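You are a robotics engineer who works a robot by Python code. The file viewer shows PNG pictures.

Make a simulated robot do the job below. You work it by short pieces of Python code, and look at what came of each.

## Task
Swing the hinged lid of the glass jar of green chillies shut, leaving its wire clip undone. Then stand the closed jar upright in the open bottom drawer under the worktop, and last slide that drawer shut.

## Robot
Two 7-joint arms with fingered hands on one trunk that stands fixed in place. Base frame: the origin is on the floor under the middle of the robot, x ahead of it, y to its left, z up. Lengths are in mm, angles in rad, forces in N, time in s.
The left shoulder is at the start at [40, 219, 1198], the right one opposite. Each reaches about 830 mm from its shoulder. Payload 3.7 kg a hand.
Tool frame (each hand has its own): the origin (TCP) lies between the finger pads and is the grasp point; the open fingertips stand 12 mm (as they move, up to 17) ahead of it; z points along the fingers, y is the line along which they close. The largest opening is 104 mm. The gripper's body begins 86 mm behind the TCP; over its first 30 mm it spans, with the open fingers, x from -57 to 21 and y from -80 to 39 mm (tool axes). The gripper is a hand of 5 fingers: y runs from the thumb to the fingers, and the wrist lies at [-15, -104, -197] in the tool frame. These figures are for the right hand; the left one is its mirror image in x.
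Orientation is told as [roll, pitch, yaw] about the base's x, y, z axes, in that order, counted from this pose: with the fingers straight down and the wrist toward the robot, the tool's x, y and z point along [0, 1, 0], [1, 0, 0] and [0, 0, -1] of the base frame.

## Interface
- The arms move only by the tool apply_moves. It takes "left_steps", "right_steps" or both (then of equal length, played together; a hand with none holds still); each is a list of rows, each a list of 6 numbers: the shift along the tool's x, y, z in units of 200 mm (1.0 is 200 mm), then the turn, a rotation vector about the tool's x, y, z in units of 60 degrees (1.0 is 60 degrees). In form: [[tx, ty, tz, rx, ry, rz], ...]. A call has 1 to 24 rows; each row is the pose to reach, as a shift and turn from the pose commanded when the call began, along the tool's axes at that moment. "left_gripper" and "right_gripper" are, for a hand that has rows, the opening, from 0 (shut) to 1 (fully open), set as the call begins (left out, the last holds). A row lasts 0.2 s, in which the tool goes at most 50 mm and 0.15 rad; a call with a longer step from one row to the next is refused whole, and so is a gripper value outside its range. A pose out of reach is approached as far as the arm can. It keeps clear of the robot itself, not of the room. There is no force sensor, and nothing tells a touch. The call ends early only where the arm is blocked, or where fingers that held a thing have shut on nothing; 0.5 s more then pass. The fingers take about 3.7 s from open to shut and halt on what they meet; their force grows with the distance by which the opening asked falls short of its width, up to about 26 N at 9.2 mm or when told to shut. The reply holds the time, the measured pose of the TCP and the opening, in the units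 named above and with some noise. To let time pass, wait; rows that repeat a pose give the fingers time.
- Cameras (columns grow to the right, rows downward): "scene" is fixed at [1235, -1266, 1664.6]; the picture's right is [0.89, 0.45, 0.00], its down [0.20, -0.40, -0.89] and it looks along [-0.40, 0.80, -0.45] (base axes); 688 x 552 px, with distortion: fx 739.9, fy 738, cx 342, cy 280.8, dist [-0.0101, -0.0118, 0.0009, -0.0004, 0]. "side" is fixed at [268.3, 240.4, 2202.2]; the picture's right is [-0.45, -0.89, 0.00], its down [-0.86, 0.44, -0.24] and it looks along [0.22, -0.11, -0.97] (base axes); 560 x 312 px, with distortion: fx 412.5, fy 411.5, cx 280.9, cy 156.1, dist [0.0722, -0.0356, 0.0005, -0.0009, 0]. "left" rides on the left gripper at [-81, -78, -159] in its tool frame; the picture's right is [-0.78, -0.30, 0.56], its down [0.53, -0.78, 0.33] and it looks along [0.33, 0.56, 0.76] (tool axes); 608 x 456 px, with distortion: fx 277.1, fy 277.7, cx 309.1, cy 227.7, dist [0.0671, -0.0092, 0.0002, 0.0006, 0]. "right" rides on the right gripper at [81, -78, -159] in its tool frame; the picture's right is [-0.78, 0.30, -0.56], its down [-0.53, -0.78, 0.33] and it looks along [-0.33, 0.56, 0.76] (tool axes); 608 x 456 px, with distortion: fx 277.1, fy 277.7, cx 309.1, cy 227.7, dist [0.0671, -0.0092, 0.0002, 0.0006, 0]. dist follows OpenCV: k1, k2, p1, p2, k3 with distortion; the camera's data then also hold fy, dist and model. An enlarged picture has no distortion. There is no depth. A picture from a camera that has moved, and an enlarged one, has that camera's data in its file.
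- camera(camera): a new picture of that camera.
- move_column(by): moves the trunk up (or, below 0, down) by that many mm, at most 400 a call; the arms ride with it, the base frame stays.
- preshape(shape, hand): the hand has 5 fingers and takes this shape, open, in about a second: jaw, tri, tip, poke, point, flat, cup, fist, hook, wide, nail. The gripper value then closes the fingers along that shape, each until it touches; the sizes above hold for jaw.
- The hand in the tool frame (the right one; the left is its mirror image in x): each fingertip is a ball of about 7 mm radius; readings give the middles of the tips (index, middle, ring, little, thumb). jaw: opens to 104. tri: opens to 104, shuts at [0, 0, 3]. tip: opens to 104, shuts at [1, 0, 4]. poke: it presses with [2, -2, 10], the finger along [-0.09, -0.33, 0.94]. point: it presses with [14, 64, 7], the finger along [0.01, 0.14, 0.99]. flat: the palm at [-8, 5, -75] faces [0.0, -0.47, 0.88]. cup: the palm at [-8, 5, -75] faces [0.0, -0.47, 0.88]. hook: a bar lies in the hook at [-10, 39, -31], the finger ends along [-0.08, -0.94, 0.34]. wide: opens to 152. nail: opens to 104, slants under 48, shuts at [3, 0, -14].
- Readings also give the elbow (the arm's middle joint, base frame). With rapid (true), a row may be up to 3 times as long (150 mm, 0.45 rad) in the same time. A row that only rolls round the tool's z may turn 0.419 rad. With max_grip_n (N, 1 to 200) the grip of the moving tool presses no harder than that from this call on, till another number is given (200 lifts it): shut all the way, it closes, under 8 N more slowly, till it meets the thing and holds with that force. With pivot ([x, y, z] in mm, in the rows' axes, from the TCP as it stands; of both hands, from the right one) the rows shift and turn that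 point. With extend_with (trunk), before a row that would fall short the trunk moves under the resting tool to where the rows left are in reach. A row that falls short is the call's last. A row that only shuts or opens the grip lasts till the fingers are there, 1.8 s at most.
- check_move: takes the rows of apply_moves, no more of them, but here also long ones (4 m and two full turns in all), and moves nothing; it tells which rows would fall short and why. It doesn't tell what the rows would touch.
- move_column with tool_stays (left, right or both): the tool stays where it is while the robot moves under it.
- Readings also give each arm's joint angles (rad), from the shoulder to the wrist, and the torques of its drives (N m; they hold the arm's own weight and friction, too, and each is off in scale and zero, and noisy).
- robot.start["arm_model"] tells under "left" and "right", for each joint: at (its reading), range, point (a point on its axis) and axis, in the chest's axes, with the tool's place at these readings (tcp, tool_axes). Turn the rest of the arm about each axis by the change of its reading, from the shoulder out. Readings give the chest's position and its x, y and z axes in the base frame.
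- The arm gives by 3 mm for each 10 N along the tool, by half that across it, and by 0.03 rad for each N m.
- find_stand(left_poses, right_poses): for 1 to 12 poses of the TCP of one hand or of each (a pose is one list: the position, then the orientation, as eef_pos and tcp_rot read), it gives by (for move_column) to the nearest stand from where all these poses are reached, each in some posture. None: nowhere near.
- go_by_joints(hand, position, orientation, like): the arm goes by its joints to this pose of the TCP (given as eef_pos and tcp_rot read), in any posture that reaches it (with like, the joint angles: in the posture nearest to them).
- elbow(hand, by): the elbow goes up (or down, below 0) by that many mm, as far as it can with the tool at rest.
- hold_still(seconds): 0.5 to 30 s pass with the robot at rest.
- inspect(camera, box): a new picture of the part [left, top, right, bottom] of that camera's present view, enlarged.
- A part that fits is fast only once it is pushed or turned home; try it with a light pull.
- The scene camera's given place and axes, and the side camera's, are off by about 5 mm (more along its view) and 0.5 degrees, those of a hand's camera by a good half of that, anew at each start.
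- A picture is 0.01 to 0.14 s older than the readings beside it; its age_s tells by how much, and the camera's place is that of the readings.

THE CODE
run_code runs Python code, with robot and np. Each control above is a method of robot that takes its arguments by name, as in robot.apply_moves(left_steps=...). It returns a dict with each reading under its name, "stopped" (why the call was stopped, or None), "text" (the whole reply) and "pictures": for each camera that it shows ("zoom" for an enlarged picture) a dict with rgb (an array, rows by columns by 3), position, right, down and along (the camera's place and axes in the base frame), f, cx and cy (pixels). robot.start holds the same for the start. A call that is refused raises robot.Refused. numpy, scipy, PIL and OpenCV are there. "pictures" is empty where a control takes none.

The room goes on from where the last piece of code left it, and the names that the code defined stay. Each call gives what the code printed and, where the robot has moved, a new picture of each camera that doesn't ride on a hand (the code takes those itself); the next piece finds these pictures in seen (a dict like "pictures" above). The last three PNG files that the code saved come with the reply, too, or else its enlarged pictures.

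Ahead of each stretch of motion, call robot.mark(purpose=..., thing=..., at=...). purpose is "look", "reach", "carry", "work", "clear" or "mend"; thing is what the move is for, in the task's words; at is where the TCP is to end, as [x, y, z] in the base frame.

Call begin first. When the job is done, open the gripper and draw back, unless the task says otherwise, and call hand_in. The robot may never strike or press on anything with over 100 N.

Request:
begin()

```text
The code runs in /workdir/runs/start0.
time: 0.0
left_eef_pos: [341.3, 318.6, 1231.1]
left_tcp_rot: [-0.002, 0.001, 0.001]
left_gripper_width: 103.6
left_shape: jaw
left_fingertips: [[-5.4, 57.4, 2.9], [11.0, 59.0, 4.9], [28.2, 60.3, 0.0], [43.0, 56.8, -19.6], [0.1, -58.3, 1.7]]
left_joint angles: [0.22, 1.941, 0.494, 2.161, 1.874, -1.419, 0.735]
left_joint torques: [3.96, 8.33, 4.14, -3.93, -0.51, 0.44, 0.21]
left_elbow: [29.1, 509.1, 1323.6]
right_eef_pos: [358.9, -44.5, 1203.9]
right_tcp_rot: [0.001, 0.001, -0.001]
right_gripper_width: 103.8
right_shape: jaw
right_fingertips: [[6.1, 57.6, 2.9], [-11.8, 59.3, 4.4], [-28.2, 58.7, 0.0], [-43.1, 57.1, -19.2], [-0.1, -59.1, 2.2]]
right_joint angles: [2.224, 0.496, -1.45, 2.114, -1.501, 1.672, -1.518]
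right_joint torques: [8.73, -0.01, 6.67, -5.01, -0.86, -0.07, 0.02]
right_elbow: [267.2, -354.2, 1376.6]
trunk travel left (down, up): [-435.0, 37.0]
chest position: [0.7, 2.4, 1196.9]
chest axes: [[1.0, 0.0002, -0.001], [-0.0002, 1.0, -0.0012], [0.001, 0.0012, 1.0]]
at 0 s; pictures: scene, side
```

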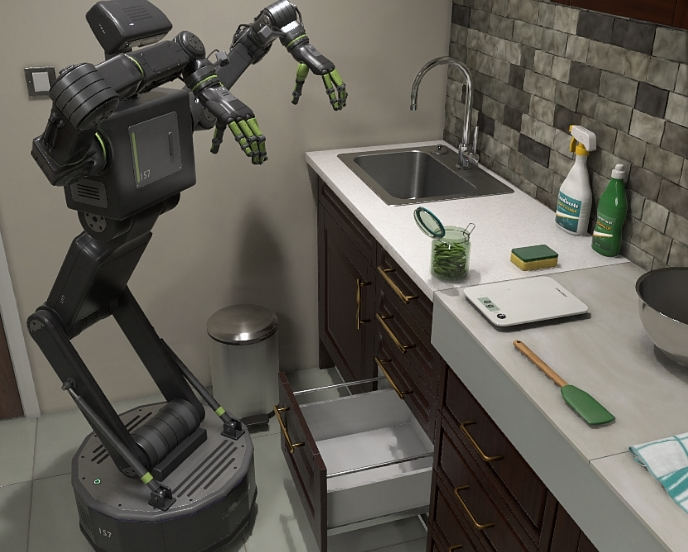

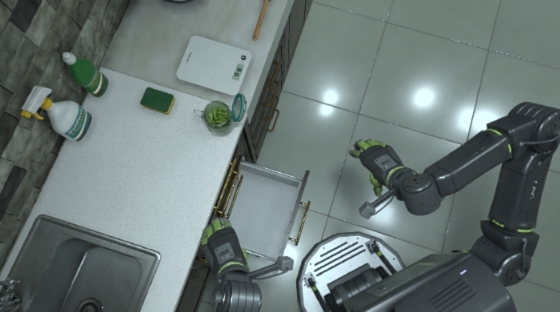

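```python
from PIL import Image
import json
print(robot.start.keys())
for k,v in robot.start.items():
    if k not in ('pictures','text'): print(k, v)
z1=robot.inspect(camera='scene', box=[400,190,500,290])
z2=robot.inspect(camera='side', box=[185,80,265,150])
z3=robot.inspect(camera='scene', box=[260,350,460,552])
for i,z in enumerate((z1,z2,z3)):
    p=z['pictures']['zoom']; print({k:v for k,v in p.items() if k!='rgb'}, p['rgb'].shape)
```

```text
dict_keys(['stopped', 'text', 'time', 'left_eef_pos', 'left_tcp_rot', 'left_gripper_width', 'left_shape', 'left_fingertips', 'left_joint angles', 'left_joint torques', 'left_elbow', 'right_eef_pos', 'right_tcp_rot', 'right_gripper_width', 'right_shape', 'right_fingertips', 'right_joint angles', 'right_joint torques', 'right_elbow', 'trunk travel left (down, up)', 'chest position', 'chest axes', 'pictures', 'arm_model'])
stopped None
time 0.0
left_eef_pos [341.3, 318.6, 1231.1]
left_tcp_rot [-0.002, 0.001, 0.001]
left_gripper_width 103.6
left_shape jaw
left_fingertips [[-5.4, 57.4, 2.9], [11.0, 59.0, 4.9], [28.2, 60.3, 0.0], [43.0, 56.8, -19.6], [0.1, -58.3, 1.7]]
left_joint angles [0.22, 1.941, 0.494, 2.161, 1.874, -1.419, 0.735]
left_joint torques [3.96, 8.33, 4.14, -3.93, -0.51, 0.44, 0.21]
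left_elbow [29.1, 509.1, 1323.6]
right_eef_pos [358.9, -44.5, 1203.9]
right_tcp_rot [0.001, 0.001, -0.001]
right_gripper_width 103.8
right_shape jaw
right_fingertips [[6.1, 57.6, 2.9], [-11.8, 59.3, 4.4], [-28.2, 58.7, 0.0], [-43.1, 57.1, -19.2], [-0.1, -59.1, 2.2]]
right_joint angles [2.224, 0.496, -1.45, 2.114, -1.501, 1.672, -1.518]
right_joint torques [8.73, -0.01, 6.67, -5.01, -0.86, -0.07, 0.02]
right_elbow [267.2, -354.2, 1376.6]
trunk travel left (down, up) [-435.0, 37.0]
chest position [0.7, 2.4, 1196.9]
chest axes [[1.0, 0.0002, -0.001], [-0.0002, 1.0, -0.0012], [0.001, 0.0012, 1.0]]
arm_model {'left': {'at': [0.21991, 1.94133, 0.49445, 2.16107, 1.87413, -1.4193, 0.73478], 'range': [[-1.15192, 2.96706], [-0.40143, 2.56563], [-2.56563, 2.56563], [0.03491, 2.51327], [-2.86234, 2.86234], [-2.00713, 2.00713], [-3.00197, 3.00197]], 'point': [[38.8, 149.1, 0.8], [38.8, 217.7, 0.9], [31.3, 306.3, 34.6], [28.9, 509.7, 125.8], [99.5, 461.3, 168.8], [234.3, 329.5, 232.8], [267.5, 329.5, 188.9]], 'axis': [[0.0, -1.0, -0.0012], [0.9757, -0.0003, 0.2192], [0.0794, -0.9317, -0.3545], [0.6429, 0.3196, -0.6961], [-0.6771, 0.662, -0.3214], [-0.5338, -0.7425, -0.4047], [-0.603, -0.0013, 0.7978]], 'slides': [False, False, False, False, False, False, False], 'tcp': [339.0, 314.7, 35.6], 'tool_axes': [[-0.0013, 1.0, 0.0007], [1.0, 0.0013, 0.0014], [0.0014, 0.0007, -1.0]]}, 'right': {'at': [2.22372, 0.49602, -1.45072, 2.11377, -1.50081, 1.67255, -1.51809], 'range': [[-1.15192, 2.96706], [-0.40143, 2.56563], [-2.56563, 2.56563], [0.03491, 2.51327], [-2.86234, 2.86234], [-2.00713, 2.00713], [-3.00197, 3.00197]], 'point': [[38.8, -152.1, 0.4], [38.8, -220.6, 0.4], [105.2, -266.0, 51.2], [266.3, -354.3, 177.5], [271.8, -260.4, 195.6], [251.5, -62.6, 206.0], [284.6, -62.5, 162.1]], 'axis':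 [[0.0, -1.0, -0.0012], [0.6083, 0.001, -0.7937], [0.6981, -0.4765, 0.5344], [-0.6492, -0.1064, 0.7532], [-0.1021, 0.9934, 0.0523], [-0.7973, -0.0503, -0.6015], [0.6022, 0.0016, -0.7984]], 'slides': [False, False, False, False, False, False, False], 'tcp': [356.0, -47.2, 8.8], 'tool_axes': [[0.001, 1.0, 0.0027], [1.0, -0.001, 0.0004], [0.0004, 0.0027, -1.0]]}}
{'position': array([ 1235. , -1266. ,  1664.6]), 'right': array([0.8931, 0.4498, 0.    ]), 'down': array([ 0.2024, -0.4019, -0.893 ]), 'along': array([-0.4017,  0.7976, -0.45  ]), 'f': 4037.1, 'cx': -245.8, 'cy': 497.5, 'age_s': 0.086} (548, 688, 3)
{'position': array([ 268.3,  240.4, 2202.2]), 'right': array([-0.4544, -0.8908,  0.    ]), 'down': array([-0.8642,  0.4408, -0.2426]), 'along': array([ 0.2161, -0.1102, -0.9701]), 'f': 1838.9, 'cx': 528.2, 'cy': 339.1, 'age_s': 0.096} (312, 560, 3)
{'position': array([ 1235. , -1266. ,  1664.6]), 'right': array([0.8931, 0.4498, 0.    ]), 'down': array([ 0.2024, -0.4019, -0.893 ]), 'along': array([-0.4017,  0.7976, -0.45  ]), 'f': 1998.7, 'cx': 295.2, 'cy': -187.5, 'age_s': 0.086} (548, 688, 3)
at 0 s; pictures: 002_zoom.png, 003_zoom.png, 004_zoom.png
```

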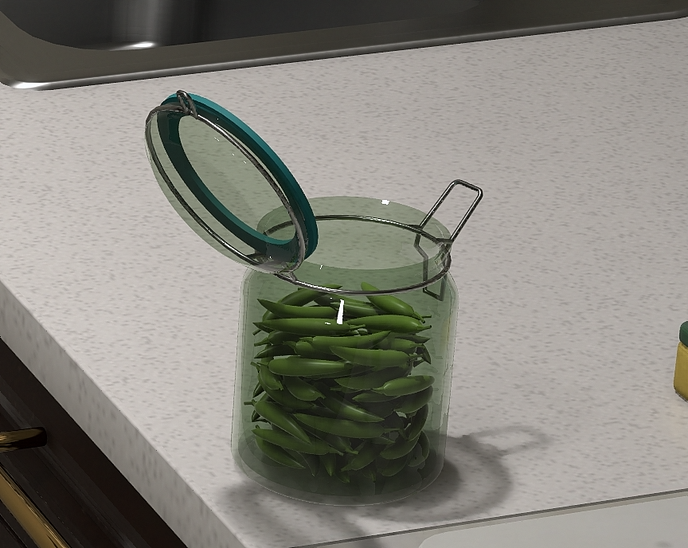

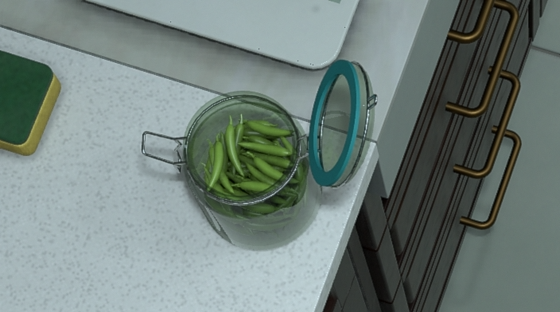

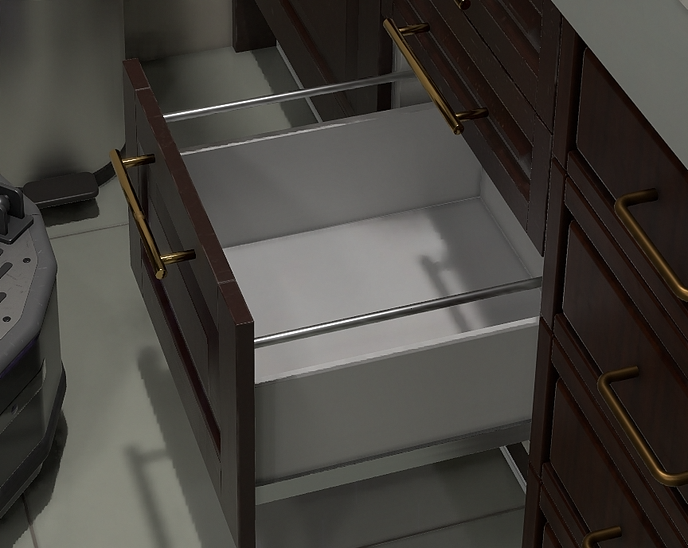

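```python
import cv2
from scipy.spatial.transform import Rotation as Rot
def ray(p,u,v):
    if 'dist' in p and p.get('dist') is not None:
        K=np.array([[p['f'],0,p['cx']],[0,p.get('fy',p['f']),p['cy']],[0,0,1.]])
        x,y=cv2.undistortPoints(np.array([[[u,v]]],float),K,np.array(p['dist'],float))[0,0]
    else:
        x,y=(u-p['cx'])/p['f'],(v-p['cy'])/p['f']
    d=x*np.array(p['right'])+y*np.array(p['down'])+np.array(p['along'])
    return np.array(p['position'],float),d/np.linalg.norm(d)
def tri(*rs):
    A=np.zeros((3,3));b=np.zeros(3)
    for o,d in rs:
        M=np.eye(3)-np.outer(d,d);A+=M;b+=M@o
    X=np.linalg.solve(A,b)
    return X.round(1),[round(float(np.linalg.norm(np.cross(X-o,d))),1) for o,d in rs]
def onz(p,u,v,z):
    o,d=ray(p,u,v);return (o+d*(z-o[2])/d[2]).round(1)
def proj(p,X):
    X=np.atleast_2d(np.array(X,float))-np.array(p['position'])
    c=np.stack([X@np.array(p['right']),X@np.array(p['down']),X@np.array(p['along'])],1)
    if 'dist' in p and p.get('dist') is not None:
        K=np.array([[p['f'],0,p['cx']],[0,p.get('fy',p['f']),p['cy']],[0,0,1.]])
        return cv2.projectPoints(c,np.zeros(3),np.zeros(3),K,np.array(p['dist'],float))[0][:,0]
    return np.stack([p['f']*c[:,0]/c[:,2]+p['cx'],p['f']*c[:,1]/c[:,2]+p['cy']],1)
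Z1=z1['pictures']['zoom'];Z2=z2['pictures']['zoom'];Z3=z3['pictures']['zoom']
S=robot.start['pictures']['scene'];D=robot.start['pictures']['side']
print({k:v for k,v in S.items() if k!='rgb'})
Z4=robot.inspect(camera='side', box=[190,145,330,270])['pictures']['zoom']
L=robot.camera(camera='left')['pictures']['left'];R=robot.camera(camera='right')['pictures']['right']
Image.fromarray(Z4['rgb']).resize((1120,624),Image.LANCZOS).save('a.png');Image.fromarray(L['rgb']).save('b.png');Image.fromarray(R['rgb']).save('c.png')
print('clip tips',tri(ray(Z1,457,181),ray(Z2,143,153)),tri(ray(Z1,481,191),ray(Z2,144,132)))
print('lid hook',tri(ray(Z1,181,94),ray(Z2,375,99)))
print('corner',tri(ray(S,433,291),ray(Z2,377,143)))
```

```text
{'position': array([ 1235. , -1266. ,  1664.6]), 'right': array([0.8931, 0.4498, 0.    ]), 'down': array([ 0.2024, -0.4019, -0.893 ]), 'along': array([-0.4017,  0.7976, -0.45  ]), 'f': 739.9, 'cx': 342.0, 'cy': 280.8, 'fy': 738.0, 'dist': array([-0.0101, -0.0118,  0.0009, -0.0004,  0.    ]), 'model': 'radial', 'age_s': 0.086}
clip tips (array([ 779.2,  283.9, 1011. ]), [8.5, 8.5]) (array([ 792.3,  276.9, 1011.5]), [8.2, 8.2])
lid hook (array([ 709.9,  132.7, 1091.1]), [7.6, 7.6])
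corner (array([752. , 127.8, 900.3]), [7.5, 7.5])
at 0 s; pictures: a.png, b.png, c.png
```

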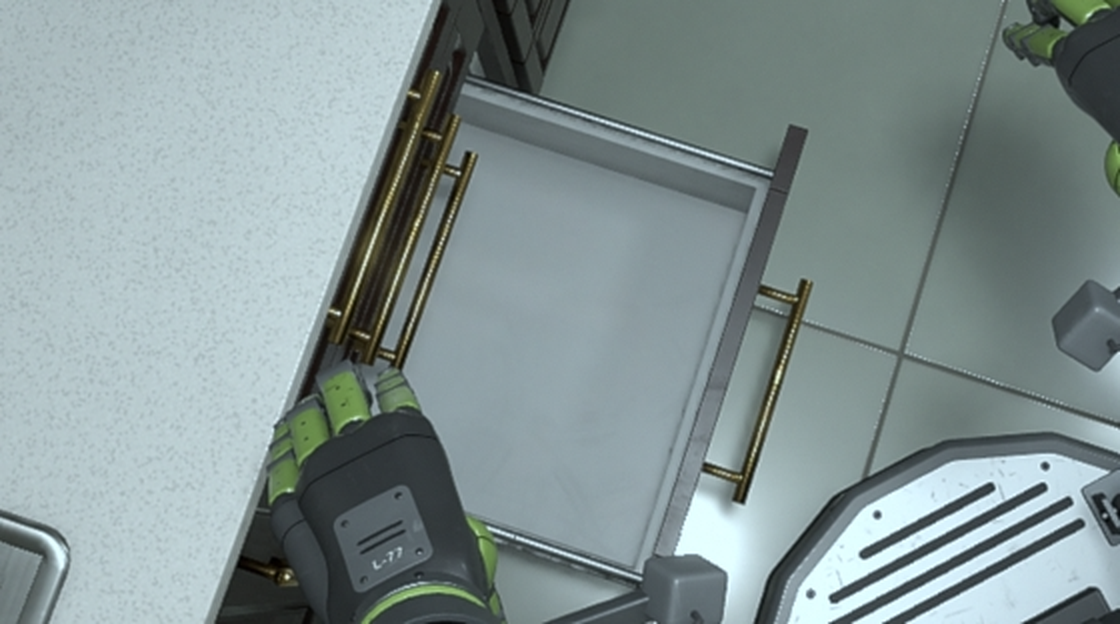

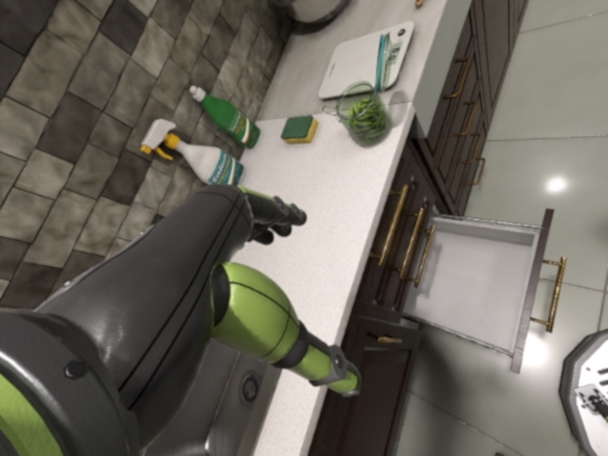

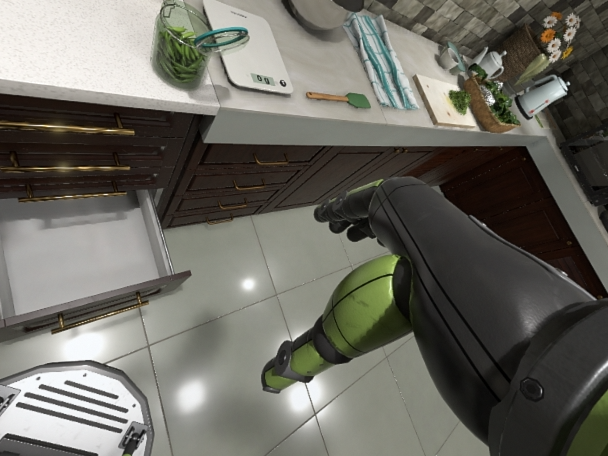

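```python
ZL1=robot.inspect(camera='left', box=[305,30,425,150])['pictures']['zoom']
ZR1=robot.inspect(camera='right', box=[135,0,265,120])['pictures']['zoom']
for p in (L,R,ZL1,ZR1): print({k:v for k,v in p.items() if k!='rgb'},p['rgb'].shape)
def up(p,name,s=2):
    im=Image.fromarray(p['rgb']);im.resize((im.width*s,im.height*s),Image.LANCZOS).save(name)
up(ZL1,'a.png');up(ZR1,'b.png')
```

```text
{'position': array([ 263.7,  236.7, 1390.2]), 'right': array([-0.2943, -0.7775, -0.5558]), 'down': array([-0.778 ,  0.5326, -0.3332]), 'along': array([ 0.5551,  0.3344, -0.7616]), 'f': 277.1, 'cx': 309.1, 'cy': 227.7, 'fy': 277.7, 'dist': array([ 0.0671, -0.0092,  0.0002,  0.0006,  0.    ]), 'model': 'radial', 'age_s': 0.044} (456, 608, 3)
{'position': array([ 280.3,   37.4, 1364.9]), 'right': array([ 0.2983, -0.7759,  0.5558]), 'down': array([-0.7772, -0.5355, -0.3305]), 'along': array([ 0.554 , -0.3335, -0.7628]), 'f': 277.1, 'cx': 309.1, 'cy': 227.7, 'fy': 277.7, 'dist': array([ 0.0671, -0.0092,  0.0002,  0.0006,  0.    ]), 'model': 'radial', 'age_s': 0.032} (456, 608, 3)
{'position': array([ 263.7,  236.7, 1390.2]), 'right': array([-0.2943, -0.7775, -0.5558]), 'down': array([-0.778 ,  0.5326, -0.3332]), 'along': array([ 0.5551,  0.3344, -0.7616]), 'f': 1091.8, 'cx': 87.4, 'cy': 754.9, 'age_s': 0.044} (454, 608, 3)
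{'position': array([ 280.3,   37.4, 1364.9]), 'right': array([ 0.2983, -0.7759,  0.5558]), 'down': array([-0.7772, -0.5355, -0.3305]), 'along': array([ 0.554 , -0.3335, -0.7628]), 'f': 1099.9, 'cx': 723.6, 'cy': 868.0, 'age_s': 0.032} (454, 608, 3)
at 0 s; pictures: a.png, b.png
```

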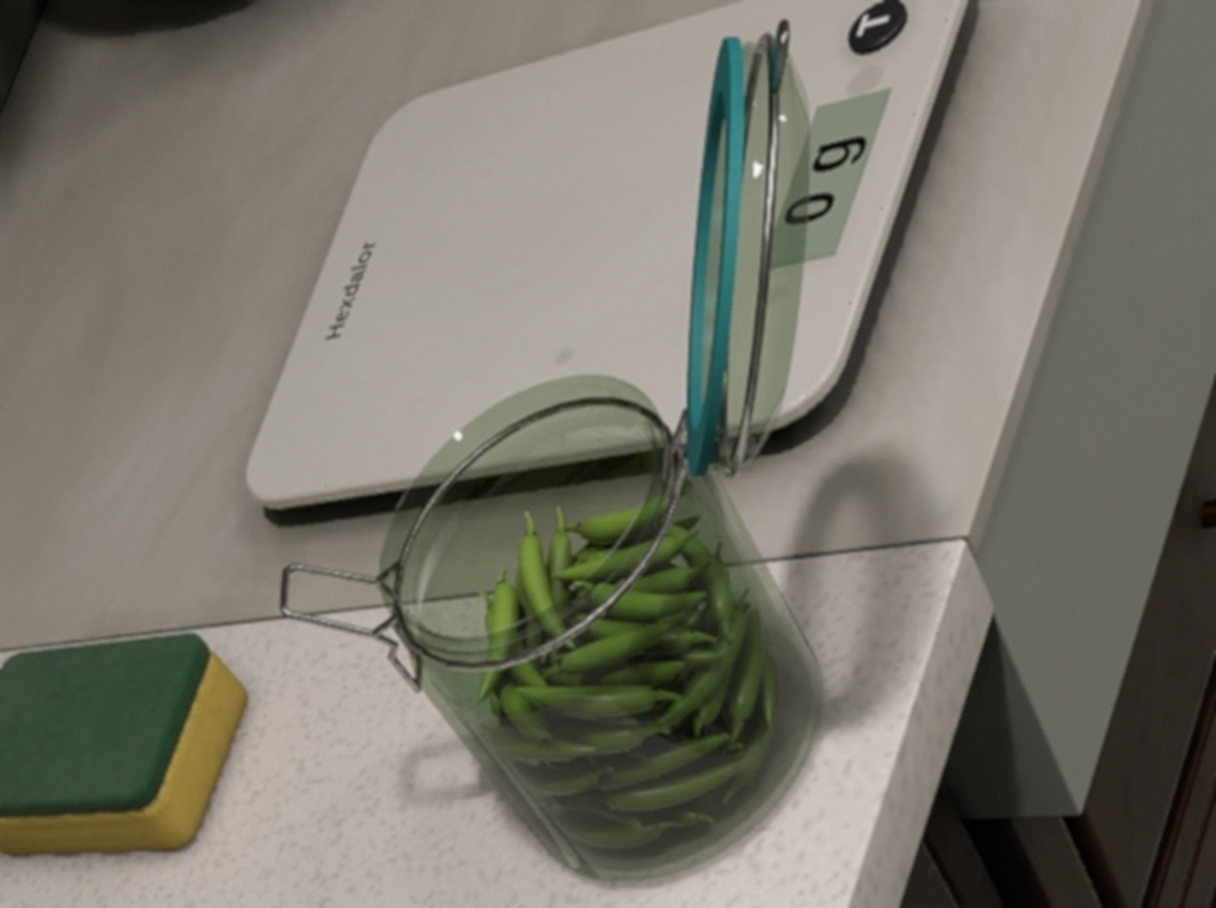

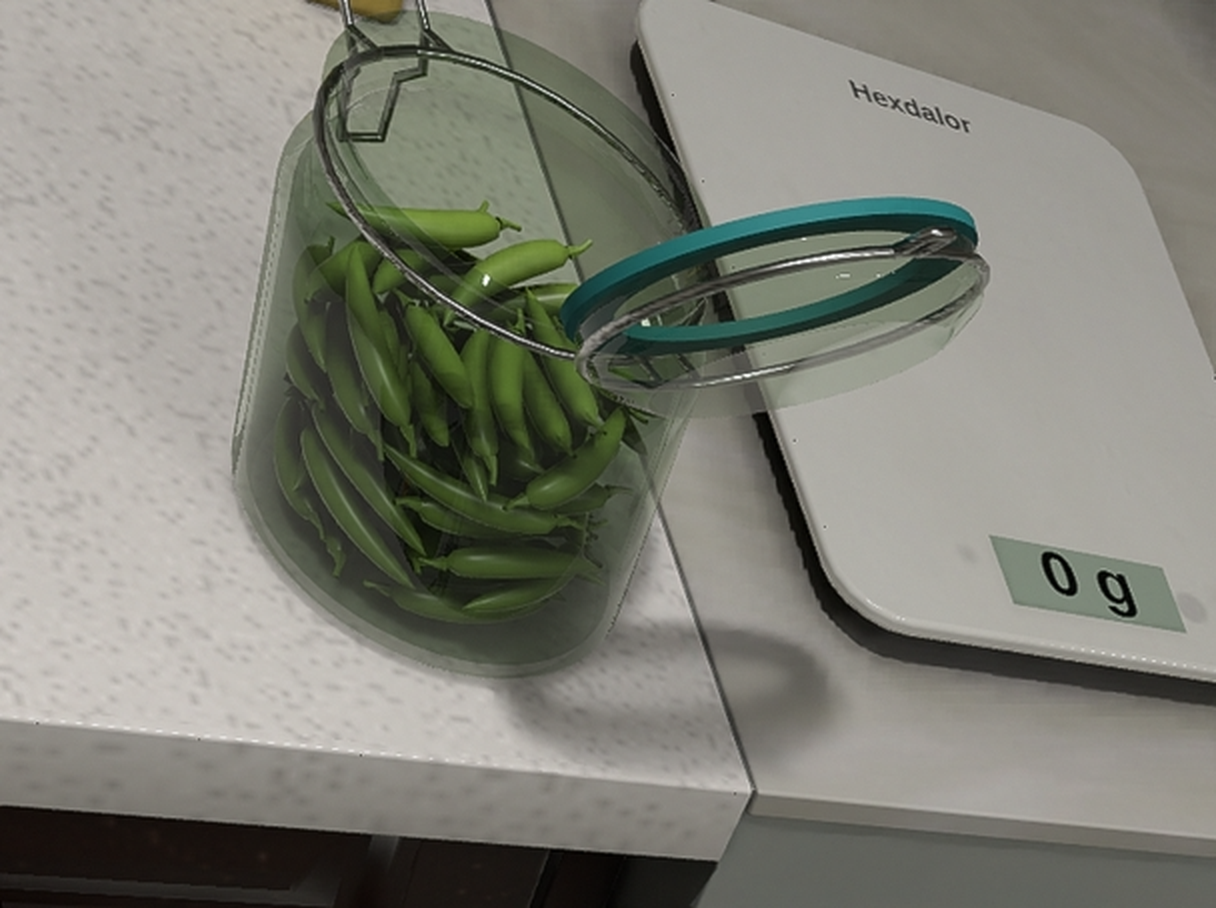

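```python
ZL2=robot.inspect(camera='left', box=[360,175,590,385])['pictures']['zoom']
ZR2=robot.inspect(camera='right', box=[0,100,250,350])['pictures']['zoom']
up(ZL2,'a.png');up(ZR2,'b.png');up(Z3,'c.png')
```

```text
at 0 s; pictures: a.png, b.png, c.png
```

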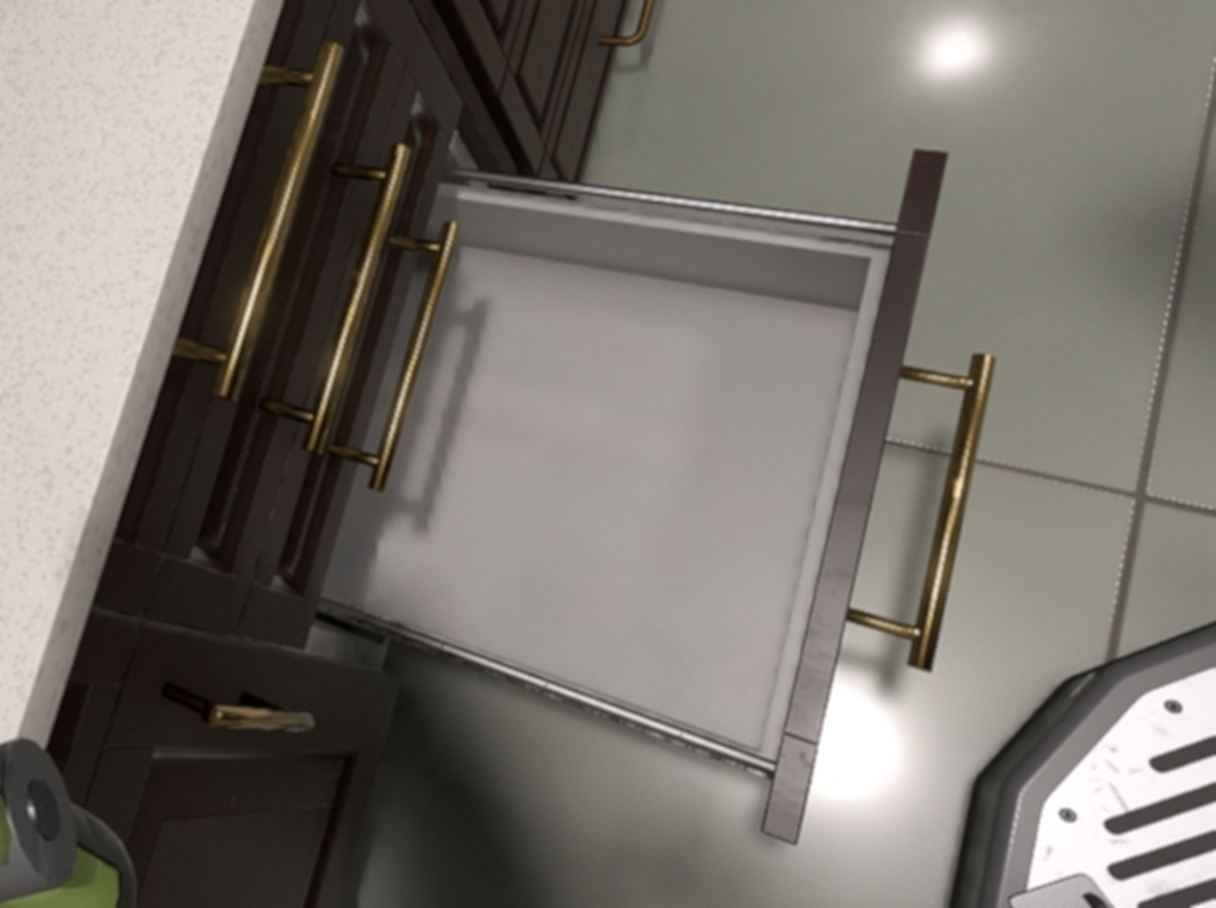

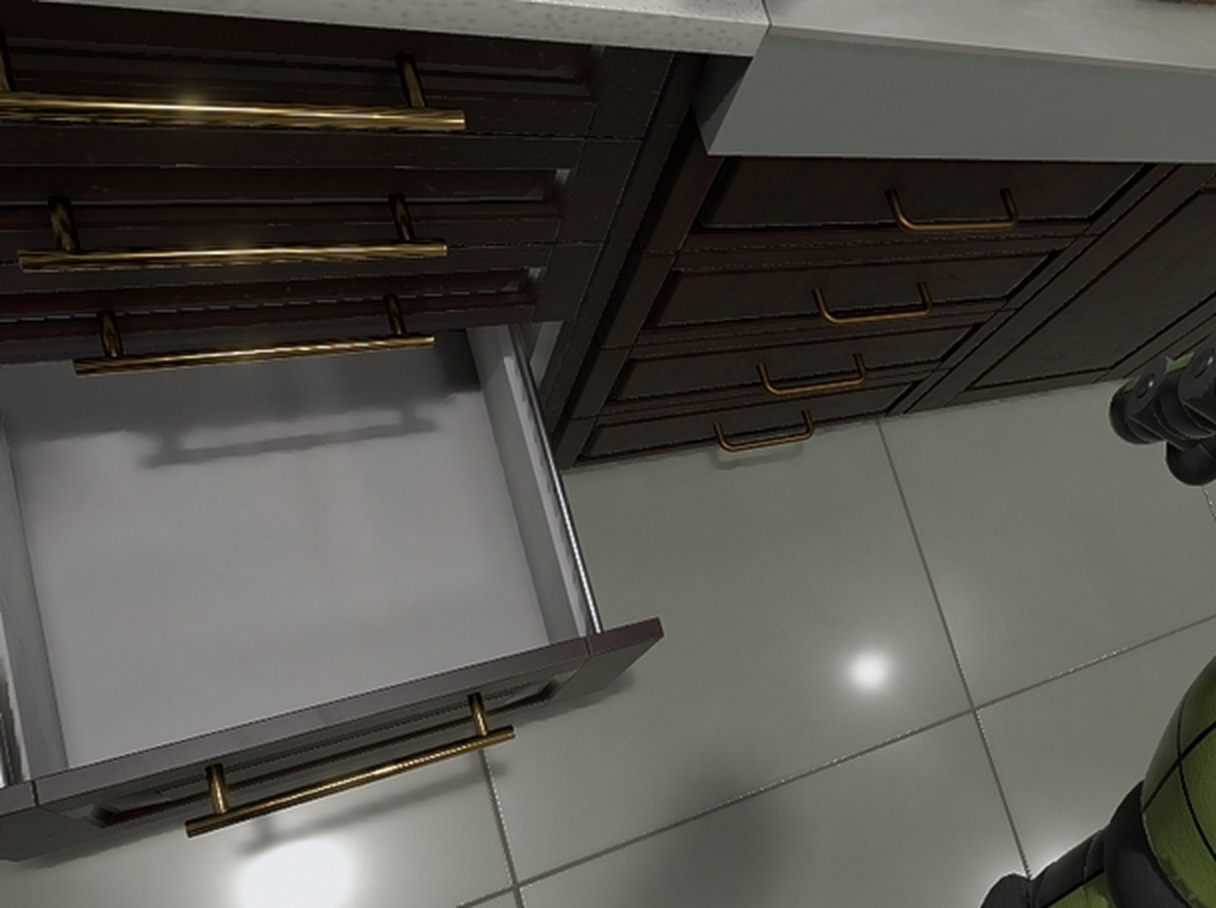

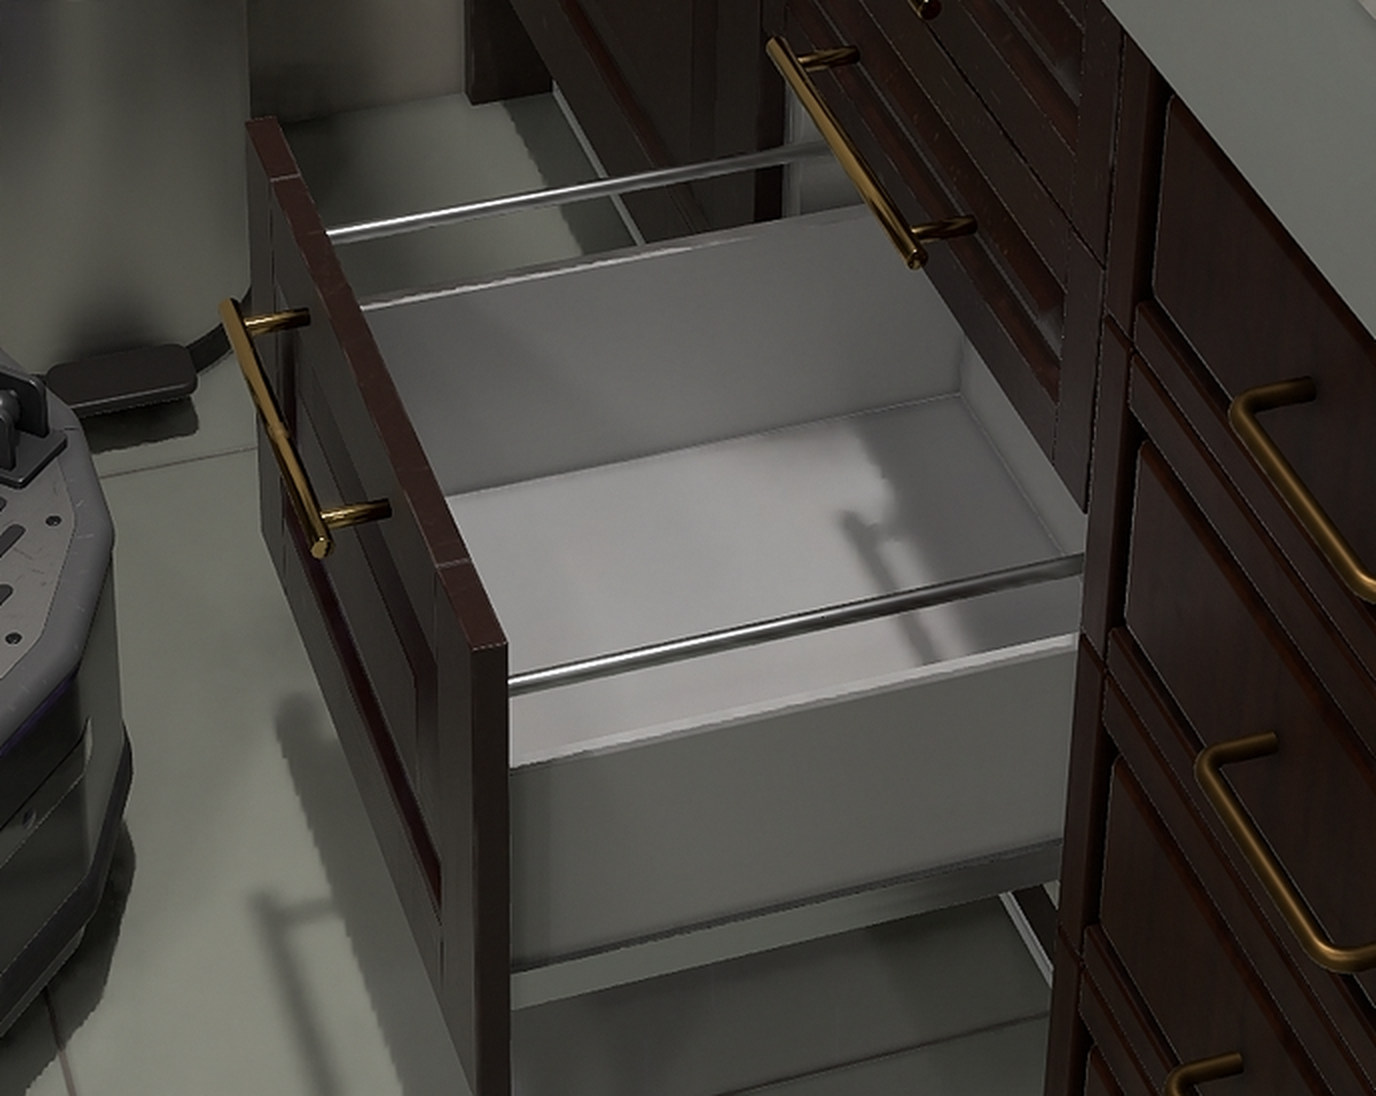

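```python
from scipy.optimize import least_squares
h=lambda u,v:((u+.5)/2-.5,(v+.5)/2-.5)
obs={
'corner':[('L',ZL1,h(966,539)),('R',ZR1,h(754,791)),('D',Z2,(377,142))],
'clipA':[('L',ZL1,h(288,567)),('S',Z1,(481,191)),('D',Z2,(144,132))],
'clipB':[('L',ZL1,h(283,613)),('S',Z1,(457,181)),('D',Z2,(143,153))],
'hook':[('L',ZL1,h(785,24)),('R',ZR1,h(945,234)),('S',Z1,(181,93)),('D',Z2,(375,97))],
'fRo':[('L',ZL2,h(948,153)),('R',ZR2,h(663,634)),('S',Z3,h(471,649)),('D',Z4,h(808,129))],
'fRi':[('L',ZL2,h(915,150)),('R',ZR2,h(658,618)),('S',Z3,h(507,643)),('D',Z4,h(789,124))],
'fLo':[('L',ZL2,h(797,843)),('S',Z3,h(247,121))],
'fLi':[('L',ZL2,h(762,830)),('S',Z3,h(275,117))],
'h4R':[('L',ZL2,h(984,356)),('R',ZR2,h(513,733)),('S',Z3,h(320,548)),('D',Z4,h(807,280))],
'h4L':[('L',ZL2,h(920,668)),('R',ZR2,h(187,829)),('S',Z3,h(228,304)),('D',Z4,h(739,502))],
'h3R':[('L',ZL2,h(451,223)),('R',ZR2,h(433,340)),('S',Z3,h(917,260)),('D',Z4,h(472,152))],
'h3L':[('L',ZL2,h(377,489)),('R',ZR2,h(75,367)),('S',Z3,h(775,44))],
'h2R':[('L',ZL2,h(402,145)),('R',ZR2,h(446,248)),('D',Z4,h(455,115))],
'h2L':[('L',ZL2,h(314,451)),('R',ZR2,h(19,260)),('D',Z4,h(366,362))],
'h1R':[('L',ZL2,h(333,45)),('R',ZR2,h(465,120)),('D',Z4,h(434,72))],
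'h1L':[('L',ZL2,h(226,396)),('D',Z4,h(337,343))],
'tile':[('L',ZL2,h(1141,495)),('R',ZR2,h(516,885)),('D',Z4,h(902,354))],
'disp1':[('L',ZL1,h(890,90)),('R',ZR1,h(1186,632))],
'disp2':[('L',ZL1,h(835,254)),('R',ZR1,h(1014,602))],
}
cams=['S','D','L','R']
sig={'S':(5,.5),'D':(5,.5),'L':(3,.3),'R':(3,.3)}
def corr(p,c):
    # c: shift and rotvec in the camera's own axes
    q=dict(p);M=np.stack([p['right'],p['down'],p['along']],1)
    q['position']=np.array(p['position'])+M@c[:3]
    M2=M@Rot.from_rotvec(c[3:]).as_matrix()
    q['right'],q['down'],q['along']=M2.T
    return q
def BA(obs,known={}):
    names=list(obs)
    X0=[tri(*[ray(p,*uv) for c,p,uv in obs[n]])[0] for n in names]
    def res(x):
        C=dict(zip(cams,x[:24].reshape(4,6)));X=x[24:].reshape(-1,3);r=[]
        for c in cams: r+=list(C[c][:3]/sig[c][0])+list(C[c][3:]/np.radians(sig[c][1]))
        for n,P in zip(names,X):
            for c,p,uv in obs[n]:
                o,d=ray(corr(p,C[c]),*uv);r+=list(np.cross(P-o,d)/0.9)
            if n.startswith('tile'): r.append(P[2]/1.)
        return np.array(r)
    s=least_squares(res,np.r_[np.zeros(24),np.ravel(X0)],x_scale=np.r_[np.tile([1,1,1,.001,.001,.001],4),np.ones(3*len(names))])
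    C=dict(zip(cams,s.x[:24].reshape(4,6)));P={}
    for n in names:
        P[n],e=tri(*[ray(corr(p,C[c]),*uv) for c,p,uv in obs[n]]);print(n,P[n],e)
    for c in cams: print(c,C[c][:3].round(1),np.degrees(C[c][3:]).round(2))
    return C,P
C,P=BA(obs)
```

```text
corner [744.  121.6 896.3] [0.7, 0.3, 0.7]
clipA [ 782.6  271.3 1006.8] [0.1, 0.2, 0.2]
clipB [ 769.5  278.4 1006.2] [0.3, 0.4, 0.7]
hook [ 702.1  125.9 1086.9] [0.3, 0.2, 0.5, 0.3]
fRo [543.8 -47.8 429.5] [1.0, 1.2, 0.2, 0.7]
fRi [555.4 -36.1 428.3] [0.5, 0.5, 0.4, 0.5]
fLo [229.2 265.8 428.7] [0.5, 0.5]
fLi [240.5 278.  427.6] [0.2, 0.2]
h4R [428.9  10.4 399.4] [0.7, 0.8, 0.6, 0.7]
h4L [287.6 151.9 401.2] [0.1, 0.4, 0.1, 0.5]
h3R [642.6 224.1 501.9] [1.1, 1.6, 0.3, 0.2]
h3L [500.4 364.8 503.7] [0.5, 0.5, 0.3]
h2R [643.2 224.1 645.5] [0.9, 0.6, 0.7]
h2L [500.3 365.5 648.1] [1.3, 0.7, 1.2]
h1R [643.2 225.2 790.2] [0.1, 0.9, 1.0]
h1L [500.4 366.  790.9] [0.1, 0.1]
tile [351.2 -92.3   4.2] [0.2, 0.7, 0.9]
disp1 [895.8  57.8 912.2] [0.2, 0.2]
disp2 [850.3  99.9 914.8] [0.1, 0.1]
S [-0.1  0.  -1.1] [-0.31 -0.59 -0.42]
D [ 2.4  2.  -0.7] [ 0.04  0.09 -0.2 ]
L [ 0.9 -0.7 -0.7] [0.1  0.04 0.36]
R [-1.9 -1.6  0.7] [-0.17 -0.06 -0.1 ]
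at 0 s; pictures: none, as the robot has not moved
```

```python
nv=np.array([1,1,0])/2**.5;tv=np.array([-1,1,0])/2**.5;zv=np.array([0,0,1.])
NT=lambda X:np.array([np.dot(X,nv),np.dot(X,tv),X[2]]).round(1)
W=lambda n,t,z:n*nv+t*tv+z*zv
cZ1,cZ3=corr(Z1,C['S']),corr(Z3,C['S']);cZ2,cZ4=corr(Z2,C['D']),corr(Z4,C['D'])
cL1,cL2=corr(ZL1,C['L']),corr(ZL2,C['L']);cR1,cR2=corr(ZR1,C['R']),corr(ZR2,C['R'])
for k in P: print(k,NT(P[k]))
X,e=tri(ray(cL2,*h(856,311)),ray(cZ4,*h(747,212)));print('floor front right',NT(X),e)
X,e=tri(ray(cL2,*h(868,260)),ray(cZ4,*h(755,188)));print('wall top front right',NT(X),e)
for z in (160,180,200,220): print(z,NT(onz(cZ3,*h(961,392),z)),NT(onz(cZ3,*h(446,497),z)),NT(onz(cR2,*h(548,640),z)),NT(onz(cR2,*h(68,768),z)),NT(onz(cL2,*h(856,311),z)))
def circ(c,ax,r,n=180):
    ax=np.array(ax,float);ax/=np.linalg.norm(ax);a=np.cross(ax,[1,0.1,0]);a/=np.linalg.norm(a);b=np.cross(ax,a)
    t=np.linspace(0,2*np.pi,n);return np.array(c)+r*(np.outer(np.cos(t),a)+np.outer(np.sin(t),b))
def cdist(pts,c,ax,r):
    Q=circ(c,ax,r,1500);out=[]
    for p,uv in pts:
        o,d=ray(p,*uv);out.append(np.linalg.norm(np.cross(Q-o,d),axis=1).min())
    return np.array(out)
ring=[(cZ1,(360,216)),(cZ1,(410,225)),(cZ1,(449,257)),(cZ1,(420,284)),(cZ1,(360,292)),(cZ1,(315,287)),
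(cL1,h(600,401)),(cL1,h(500,438)),(cL1,h(420,520)),(cL1,h(400,600)),(cL1,h(480,667)),(cL1,h(580,628)),(cL1,h(660,535)),
(cR1,h(420,51)),(cR1,h(320,110)),(cR1,h(380,245)),(cR1,h(500,330)),(cR1,h(560,102)),(cR1,h(650,180)),
(cZ2,(245,96)),(cZ2,(188,150)),(cZ2,(240,204)),(cZ2,(285,182))]
s=least_squares(lambda x:cdist(ring,x[:3],zv,x[3]),[750,220,1000,45],diff_step=1e-4);print('neck ring',s.x.round(1),s.fun.round(1));NR=s.x
lid=[(cZ1,(148,125)),(cZ1,(170,186)),(cZ1,(220,243)),(cZ1,(303,245)),(cZ1,(280,190)),(cZ1,(230,134)),
(cL1,h(773,200)),(cL1,h(760,330)),(cL1,h(765,38)),(cL1,h(742,455)),
(cR1,h(582,360)),(cR1,h(660,302)),(cR1,h(800,262)),(cR1,h(987,270)),(cR1,h(880,342)),(cR1,h(730,380)),
(cZ2,(366,110)),(cZ2,(356,160))]
axf=lambda a,b:np.array([np.cos(a)*np.cos(b),np.sin(a)*np.cos(b),np.sin(b)])
s=least_squares(lambda x:cdist(lid,x[:3],axf(x[4],x[5]),x[3]),[712,150,1045,45,1.1,.5],diff_step=1e-4);print('lid ring',s.x.round(2),np.degrees(s.x[4:]),s.fun.round(1));LR=s.x
```

```text
corner [ 612.1 -440.1  896.3]
clipA [ 745.2 -361.5 1006.8]
clipB [ 741.  -347.3 1006.2]
hook [ 585.5 -407.4 1086.9]
fRo [ 350.7 -418.3  429.5]
fRi [ 367.2 -418.3  428.3]
fLo [350.   25.9 428.7]
fLi [366.6  26.5 427.6]
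h4R [ 310.6 -295.9  399.4]
h4L [310.8 -96.  401.2]
h3R [ 612.8 -295.9  501.9]
h3L [611.8 -95.9 503.7]
h2R [ 613.3 -296.3  645.5]
h2L [612.2 -95.3 648.1]
h1R [ 614.1 -295.6  790.2]
h1L [612.6 -95.  790.9]
tile [ 183.1 -313.6    4.2]
disp1 [ 674.3 -592.6  912.2]
disp2 [ 671.9 -530.6  914.8]
floor front right [ 383.5 -376.3  178.3] [1.2, 1.2]
wall top front right [ 380.6 -376.5  312.6] [0.3, 0.3]
160 [775.8   5.7 160. ] [453.6   4.7 160. ] [ 413.4 -378.4  160. ] [408.9 -13.6 160. ] [ 385.1 -381.6  160. ]
180 [765.2 -17.9 180. ] [447.2 -18.9 180. ] [ 410.4 -374.9  180. ] [405.9 -16.3 180. ] [ 384.6 -375.7  180. ]
200 [754.5 -41.4 200. ] [441.  -42.4 200. ] [ 407.3 -371.5  200. ] [402.9 -18.8 200. ] [ 384.  -369.7  200. ]
220 [743.9 -65.  220. ] [434.7 -66.  220. ] [ 404.2 -368.   220. ] [399.9 -21.4 220. ] [ 383.5 -363.9  220. ]
neck ring [746.2 215.7 992.6  39.4] [0.3 0.9 1.  0.2 0.1 0.2 0.1 0.3 0.3 0.3 0.6 0.3 0.3 0.1 0.2 0.1 0.5 0.1
 0.2 0.  1.6 0.8 0.4]
lid ring [7.13590e+02 1.48940e+02 1.03958e+03 4.24500e+01 1.12000e+00 4.70000e-01] [63.96389407 26.87958904] [0.2 0.1 0.4 0.1 0.1 0.2 0.8 0.1 0.2 0.1 0.1 0.6 0.  0.2 0.1 0.4 0.1 0.1]
at 0 s; pictures: none, as the robot has not moved
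```

```python
J=np.array([746.2,215.7,0]);uv_=axf(np.radians(64),0);wv=np.cross(zv,uv_)
ln=axf(LR[4],LR[5]);lc=LR[:3]
def overlay(p,curves,name,s=2):
    im=np.array(Image.fromarray(p['rgb']).resize((p['rgb'].shape[1]*s,p['rgb'].shape[0]*s),Image.LANCZOS))
    cols=[(255,0,0),(0,80,255),(255,255,0),(255,0,255),(0,255,255),(255,128,0)]
    for i,cu in enumerate(curves):
        for q in (proj(p,cu)+.5)*s-.5:
            if np.all(np.abs(q)<1e4): cv2.circle(im,(int(round(q[0])),int(round(q[1]))),1,cols[i%6],-1)
    Image.fromarray(im).save(name)
cur=[circ(J+zv*900,zv,46,70),circ(J+zv*978,zv,46,70),circ(J+zv*1002,zv,40,70),circ(lc+ln*12,ln,42,70),circ(lc-ln*10,ln,36,70)]
overlay(cZ1,cur,'a.png');overlay(cL1,cur,'b.png');overlay(cR1,cur,'c.png')
X,e=tri(ray(cZ1,442,298),ray(cR1,*h(384,138)));print('lever end',X,(X-J)@uv_,(X-J)@wv,e)
for k in ('clipA','clipB','hook'): print(k,(P[k]-J)@uv_,(P[k]-J)@wv,P[k][2])
```

```text
lever end [774.  257.5 961. ] 49.75630901604153 -6.662560551333359 [0.2, 0.2]
clipA 65.92965871735612 -8.342667523816946 1006.8
clipB 66.56843442314324 6.543969624904601 1006.2
hook -100.0438729310635 0.2710884601341351 1086.9
at 0 s; pictures: a.png, b.png, c.png
```

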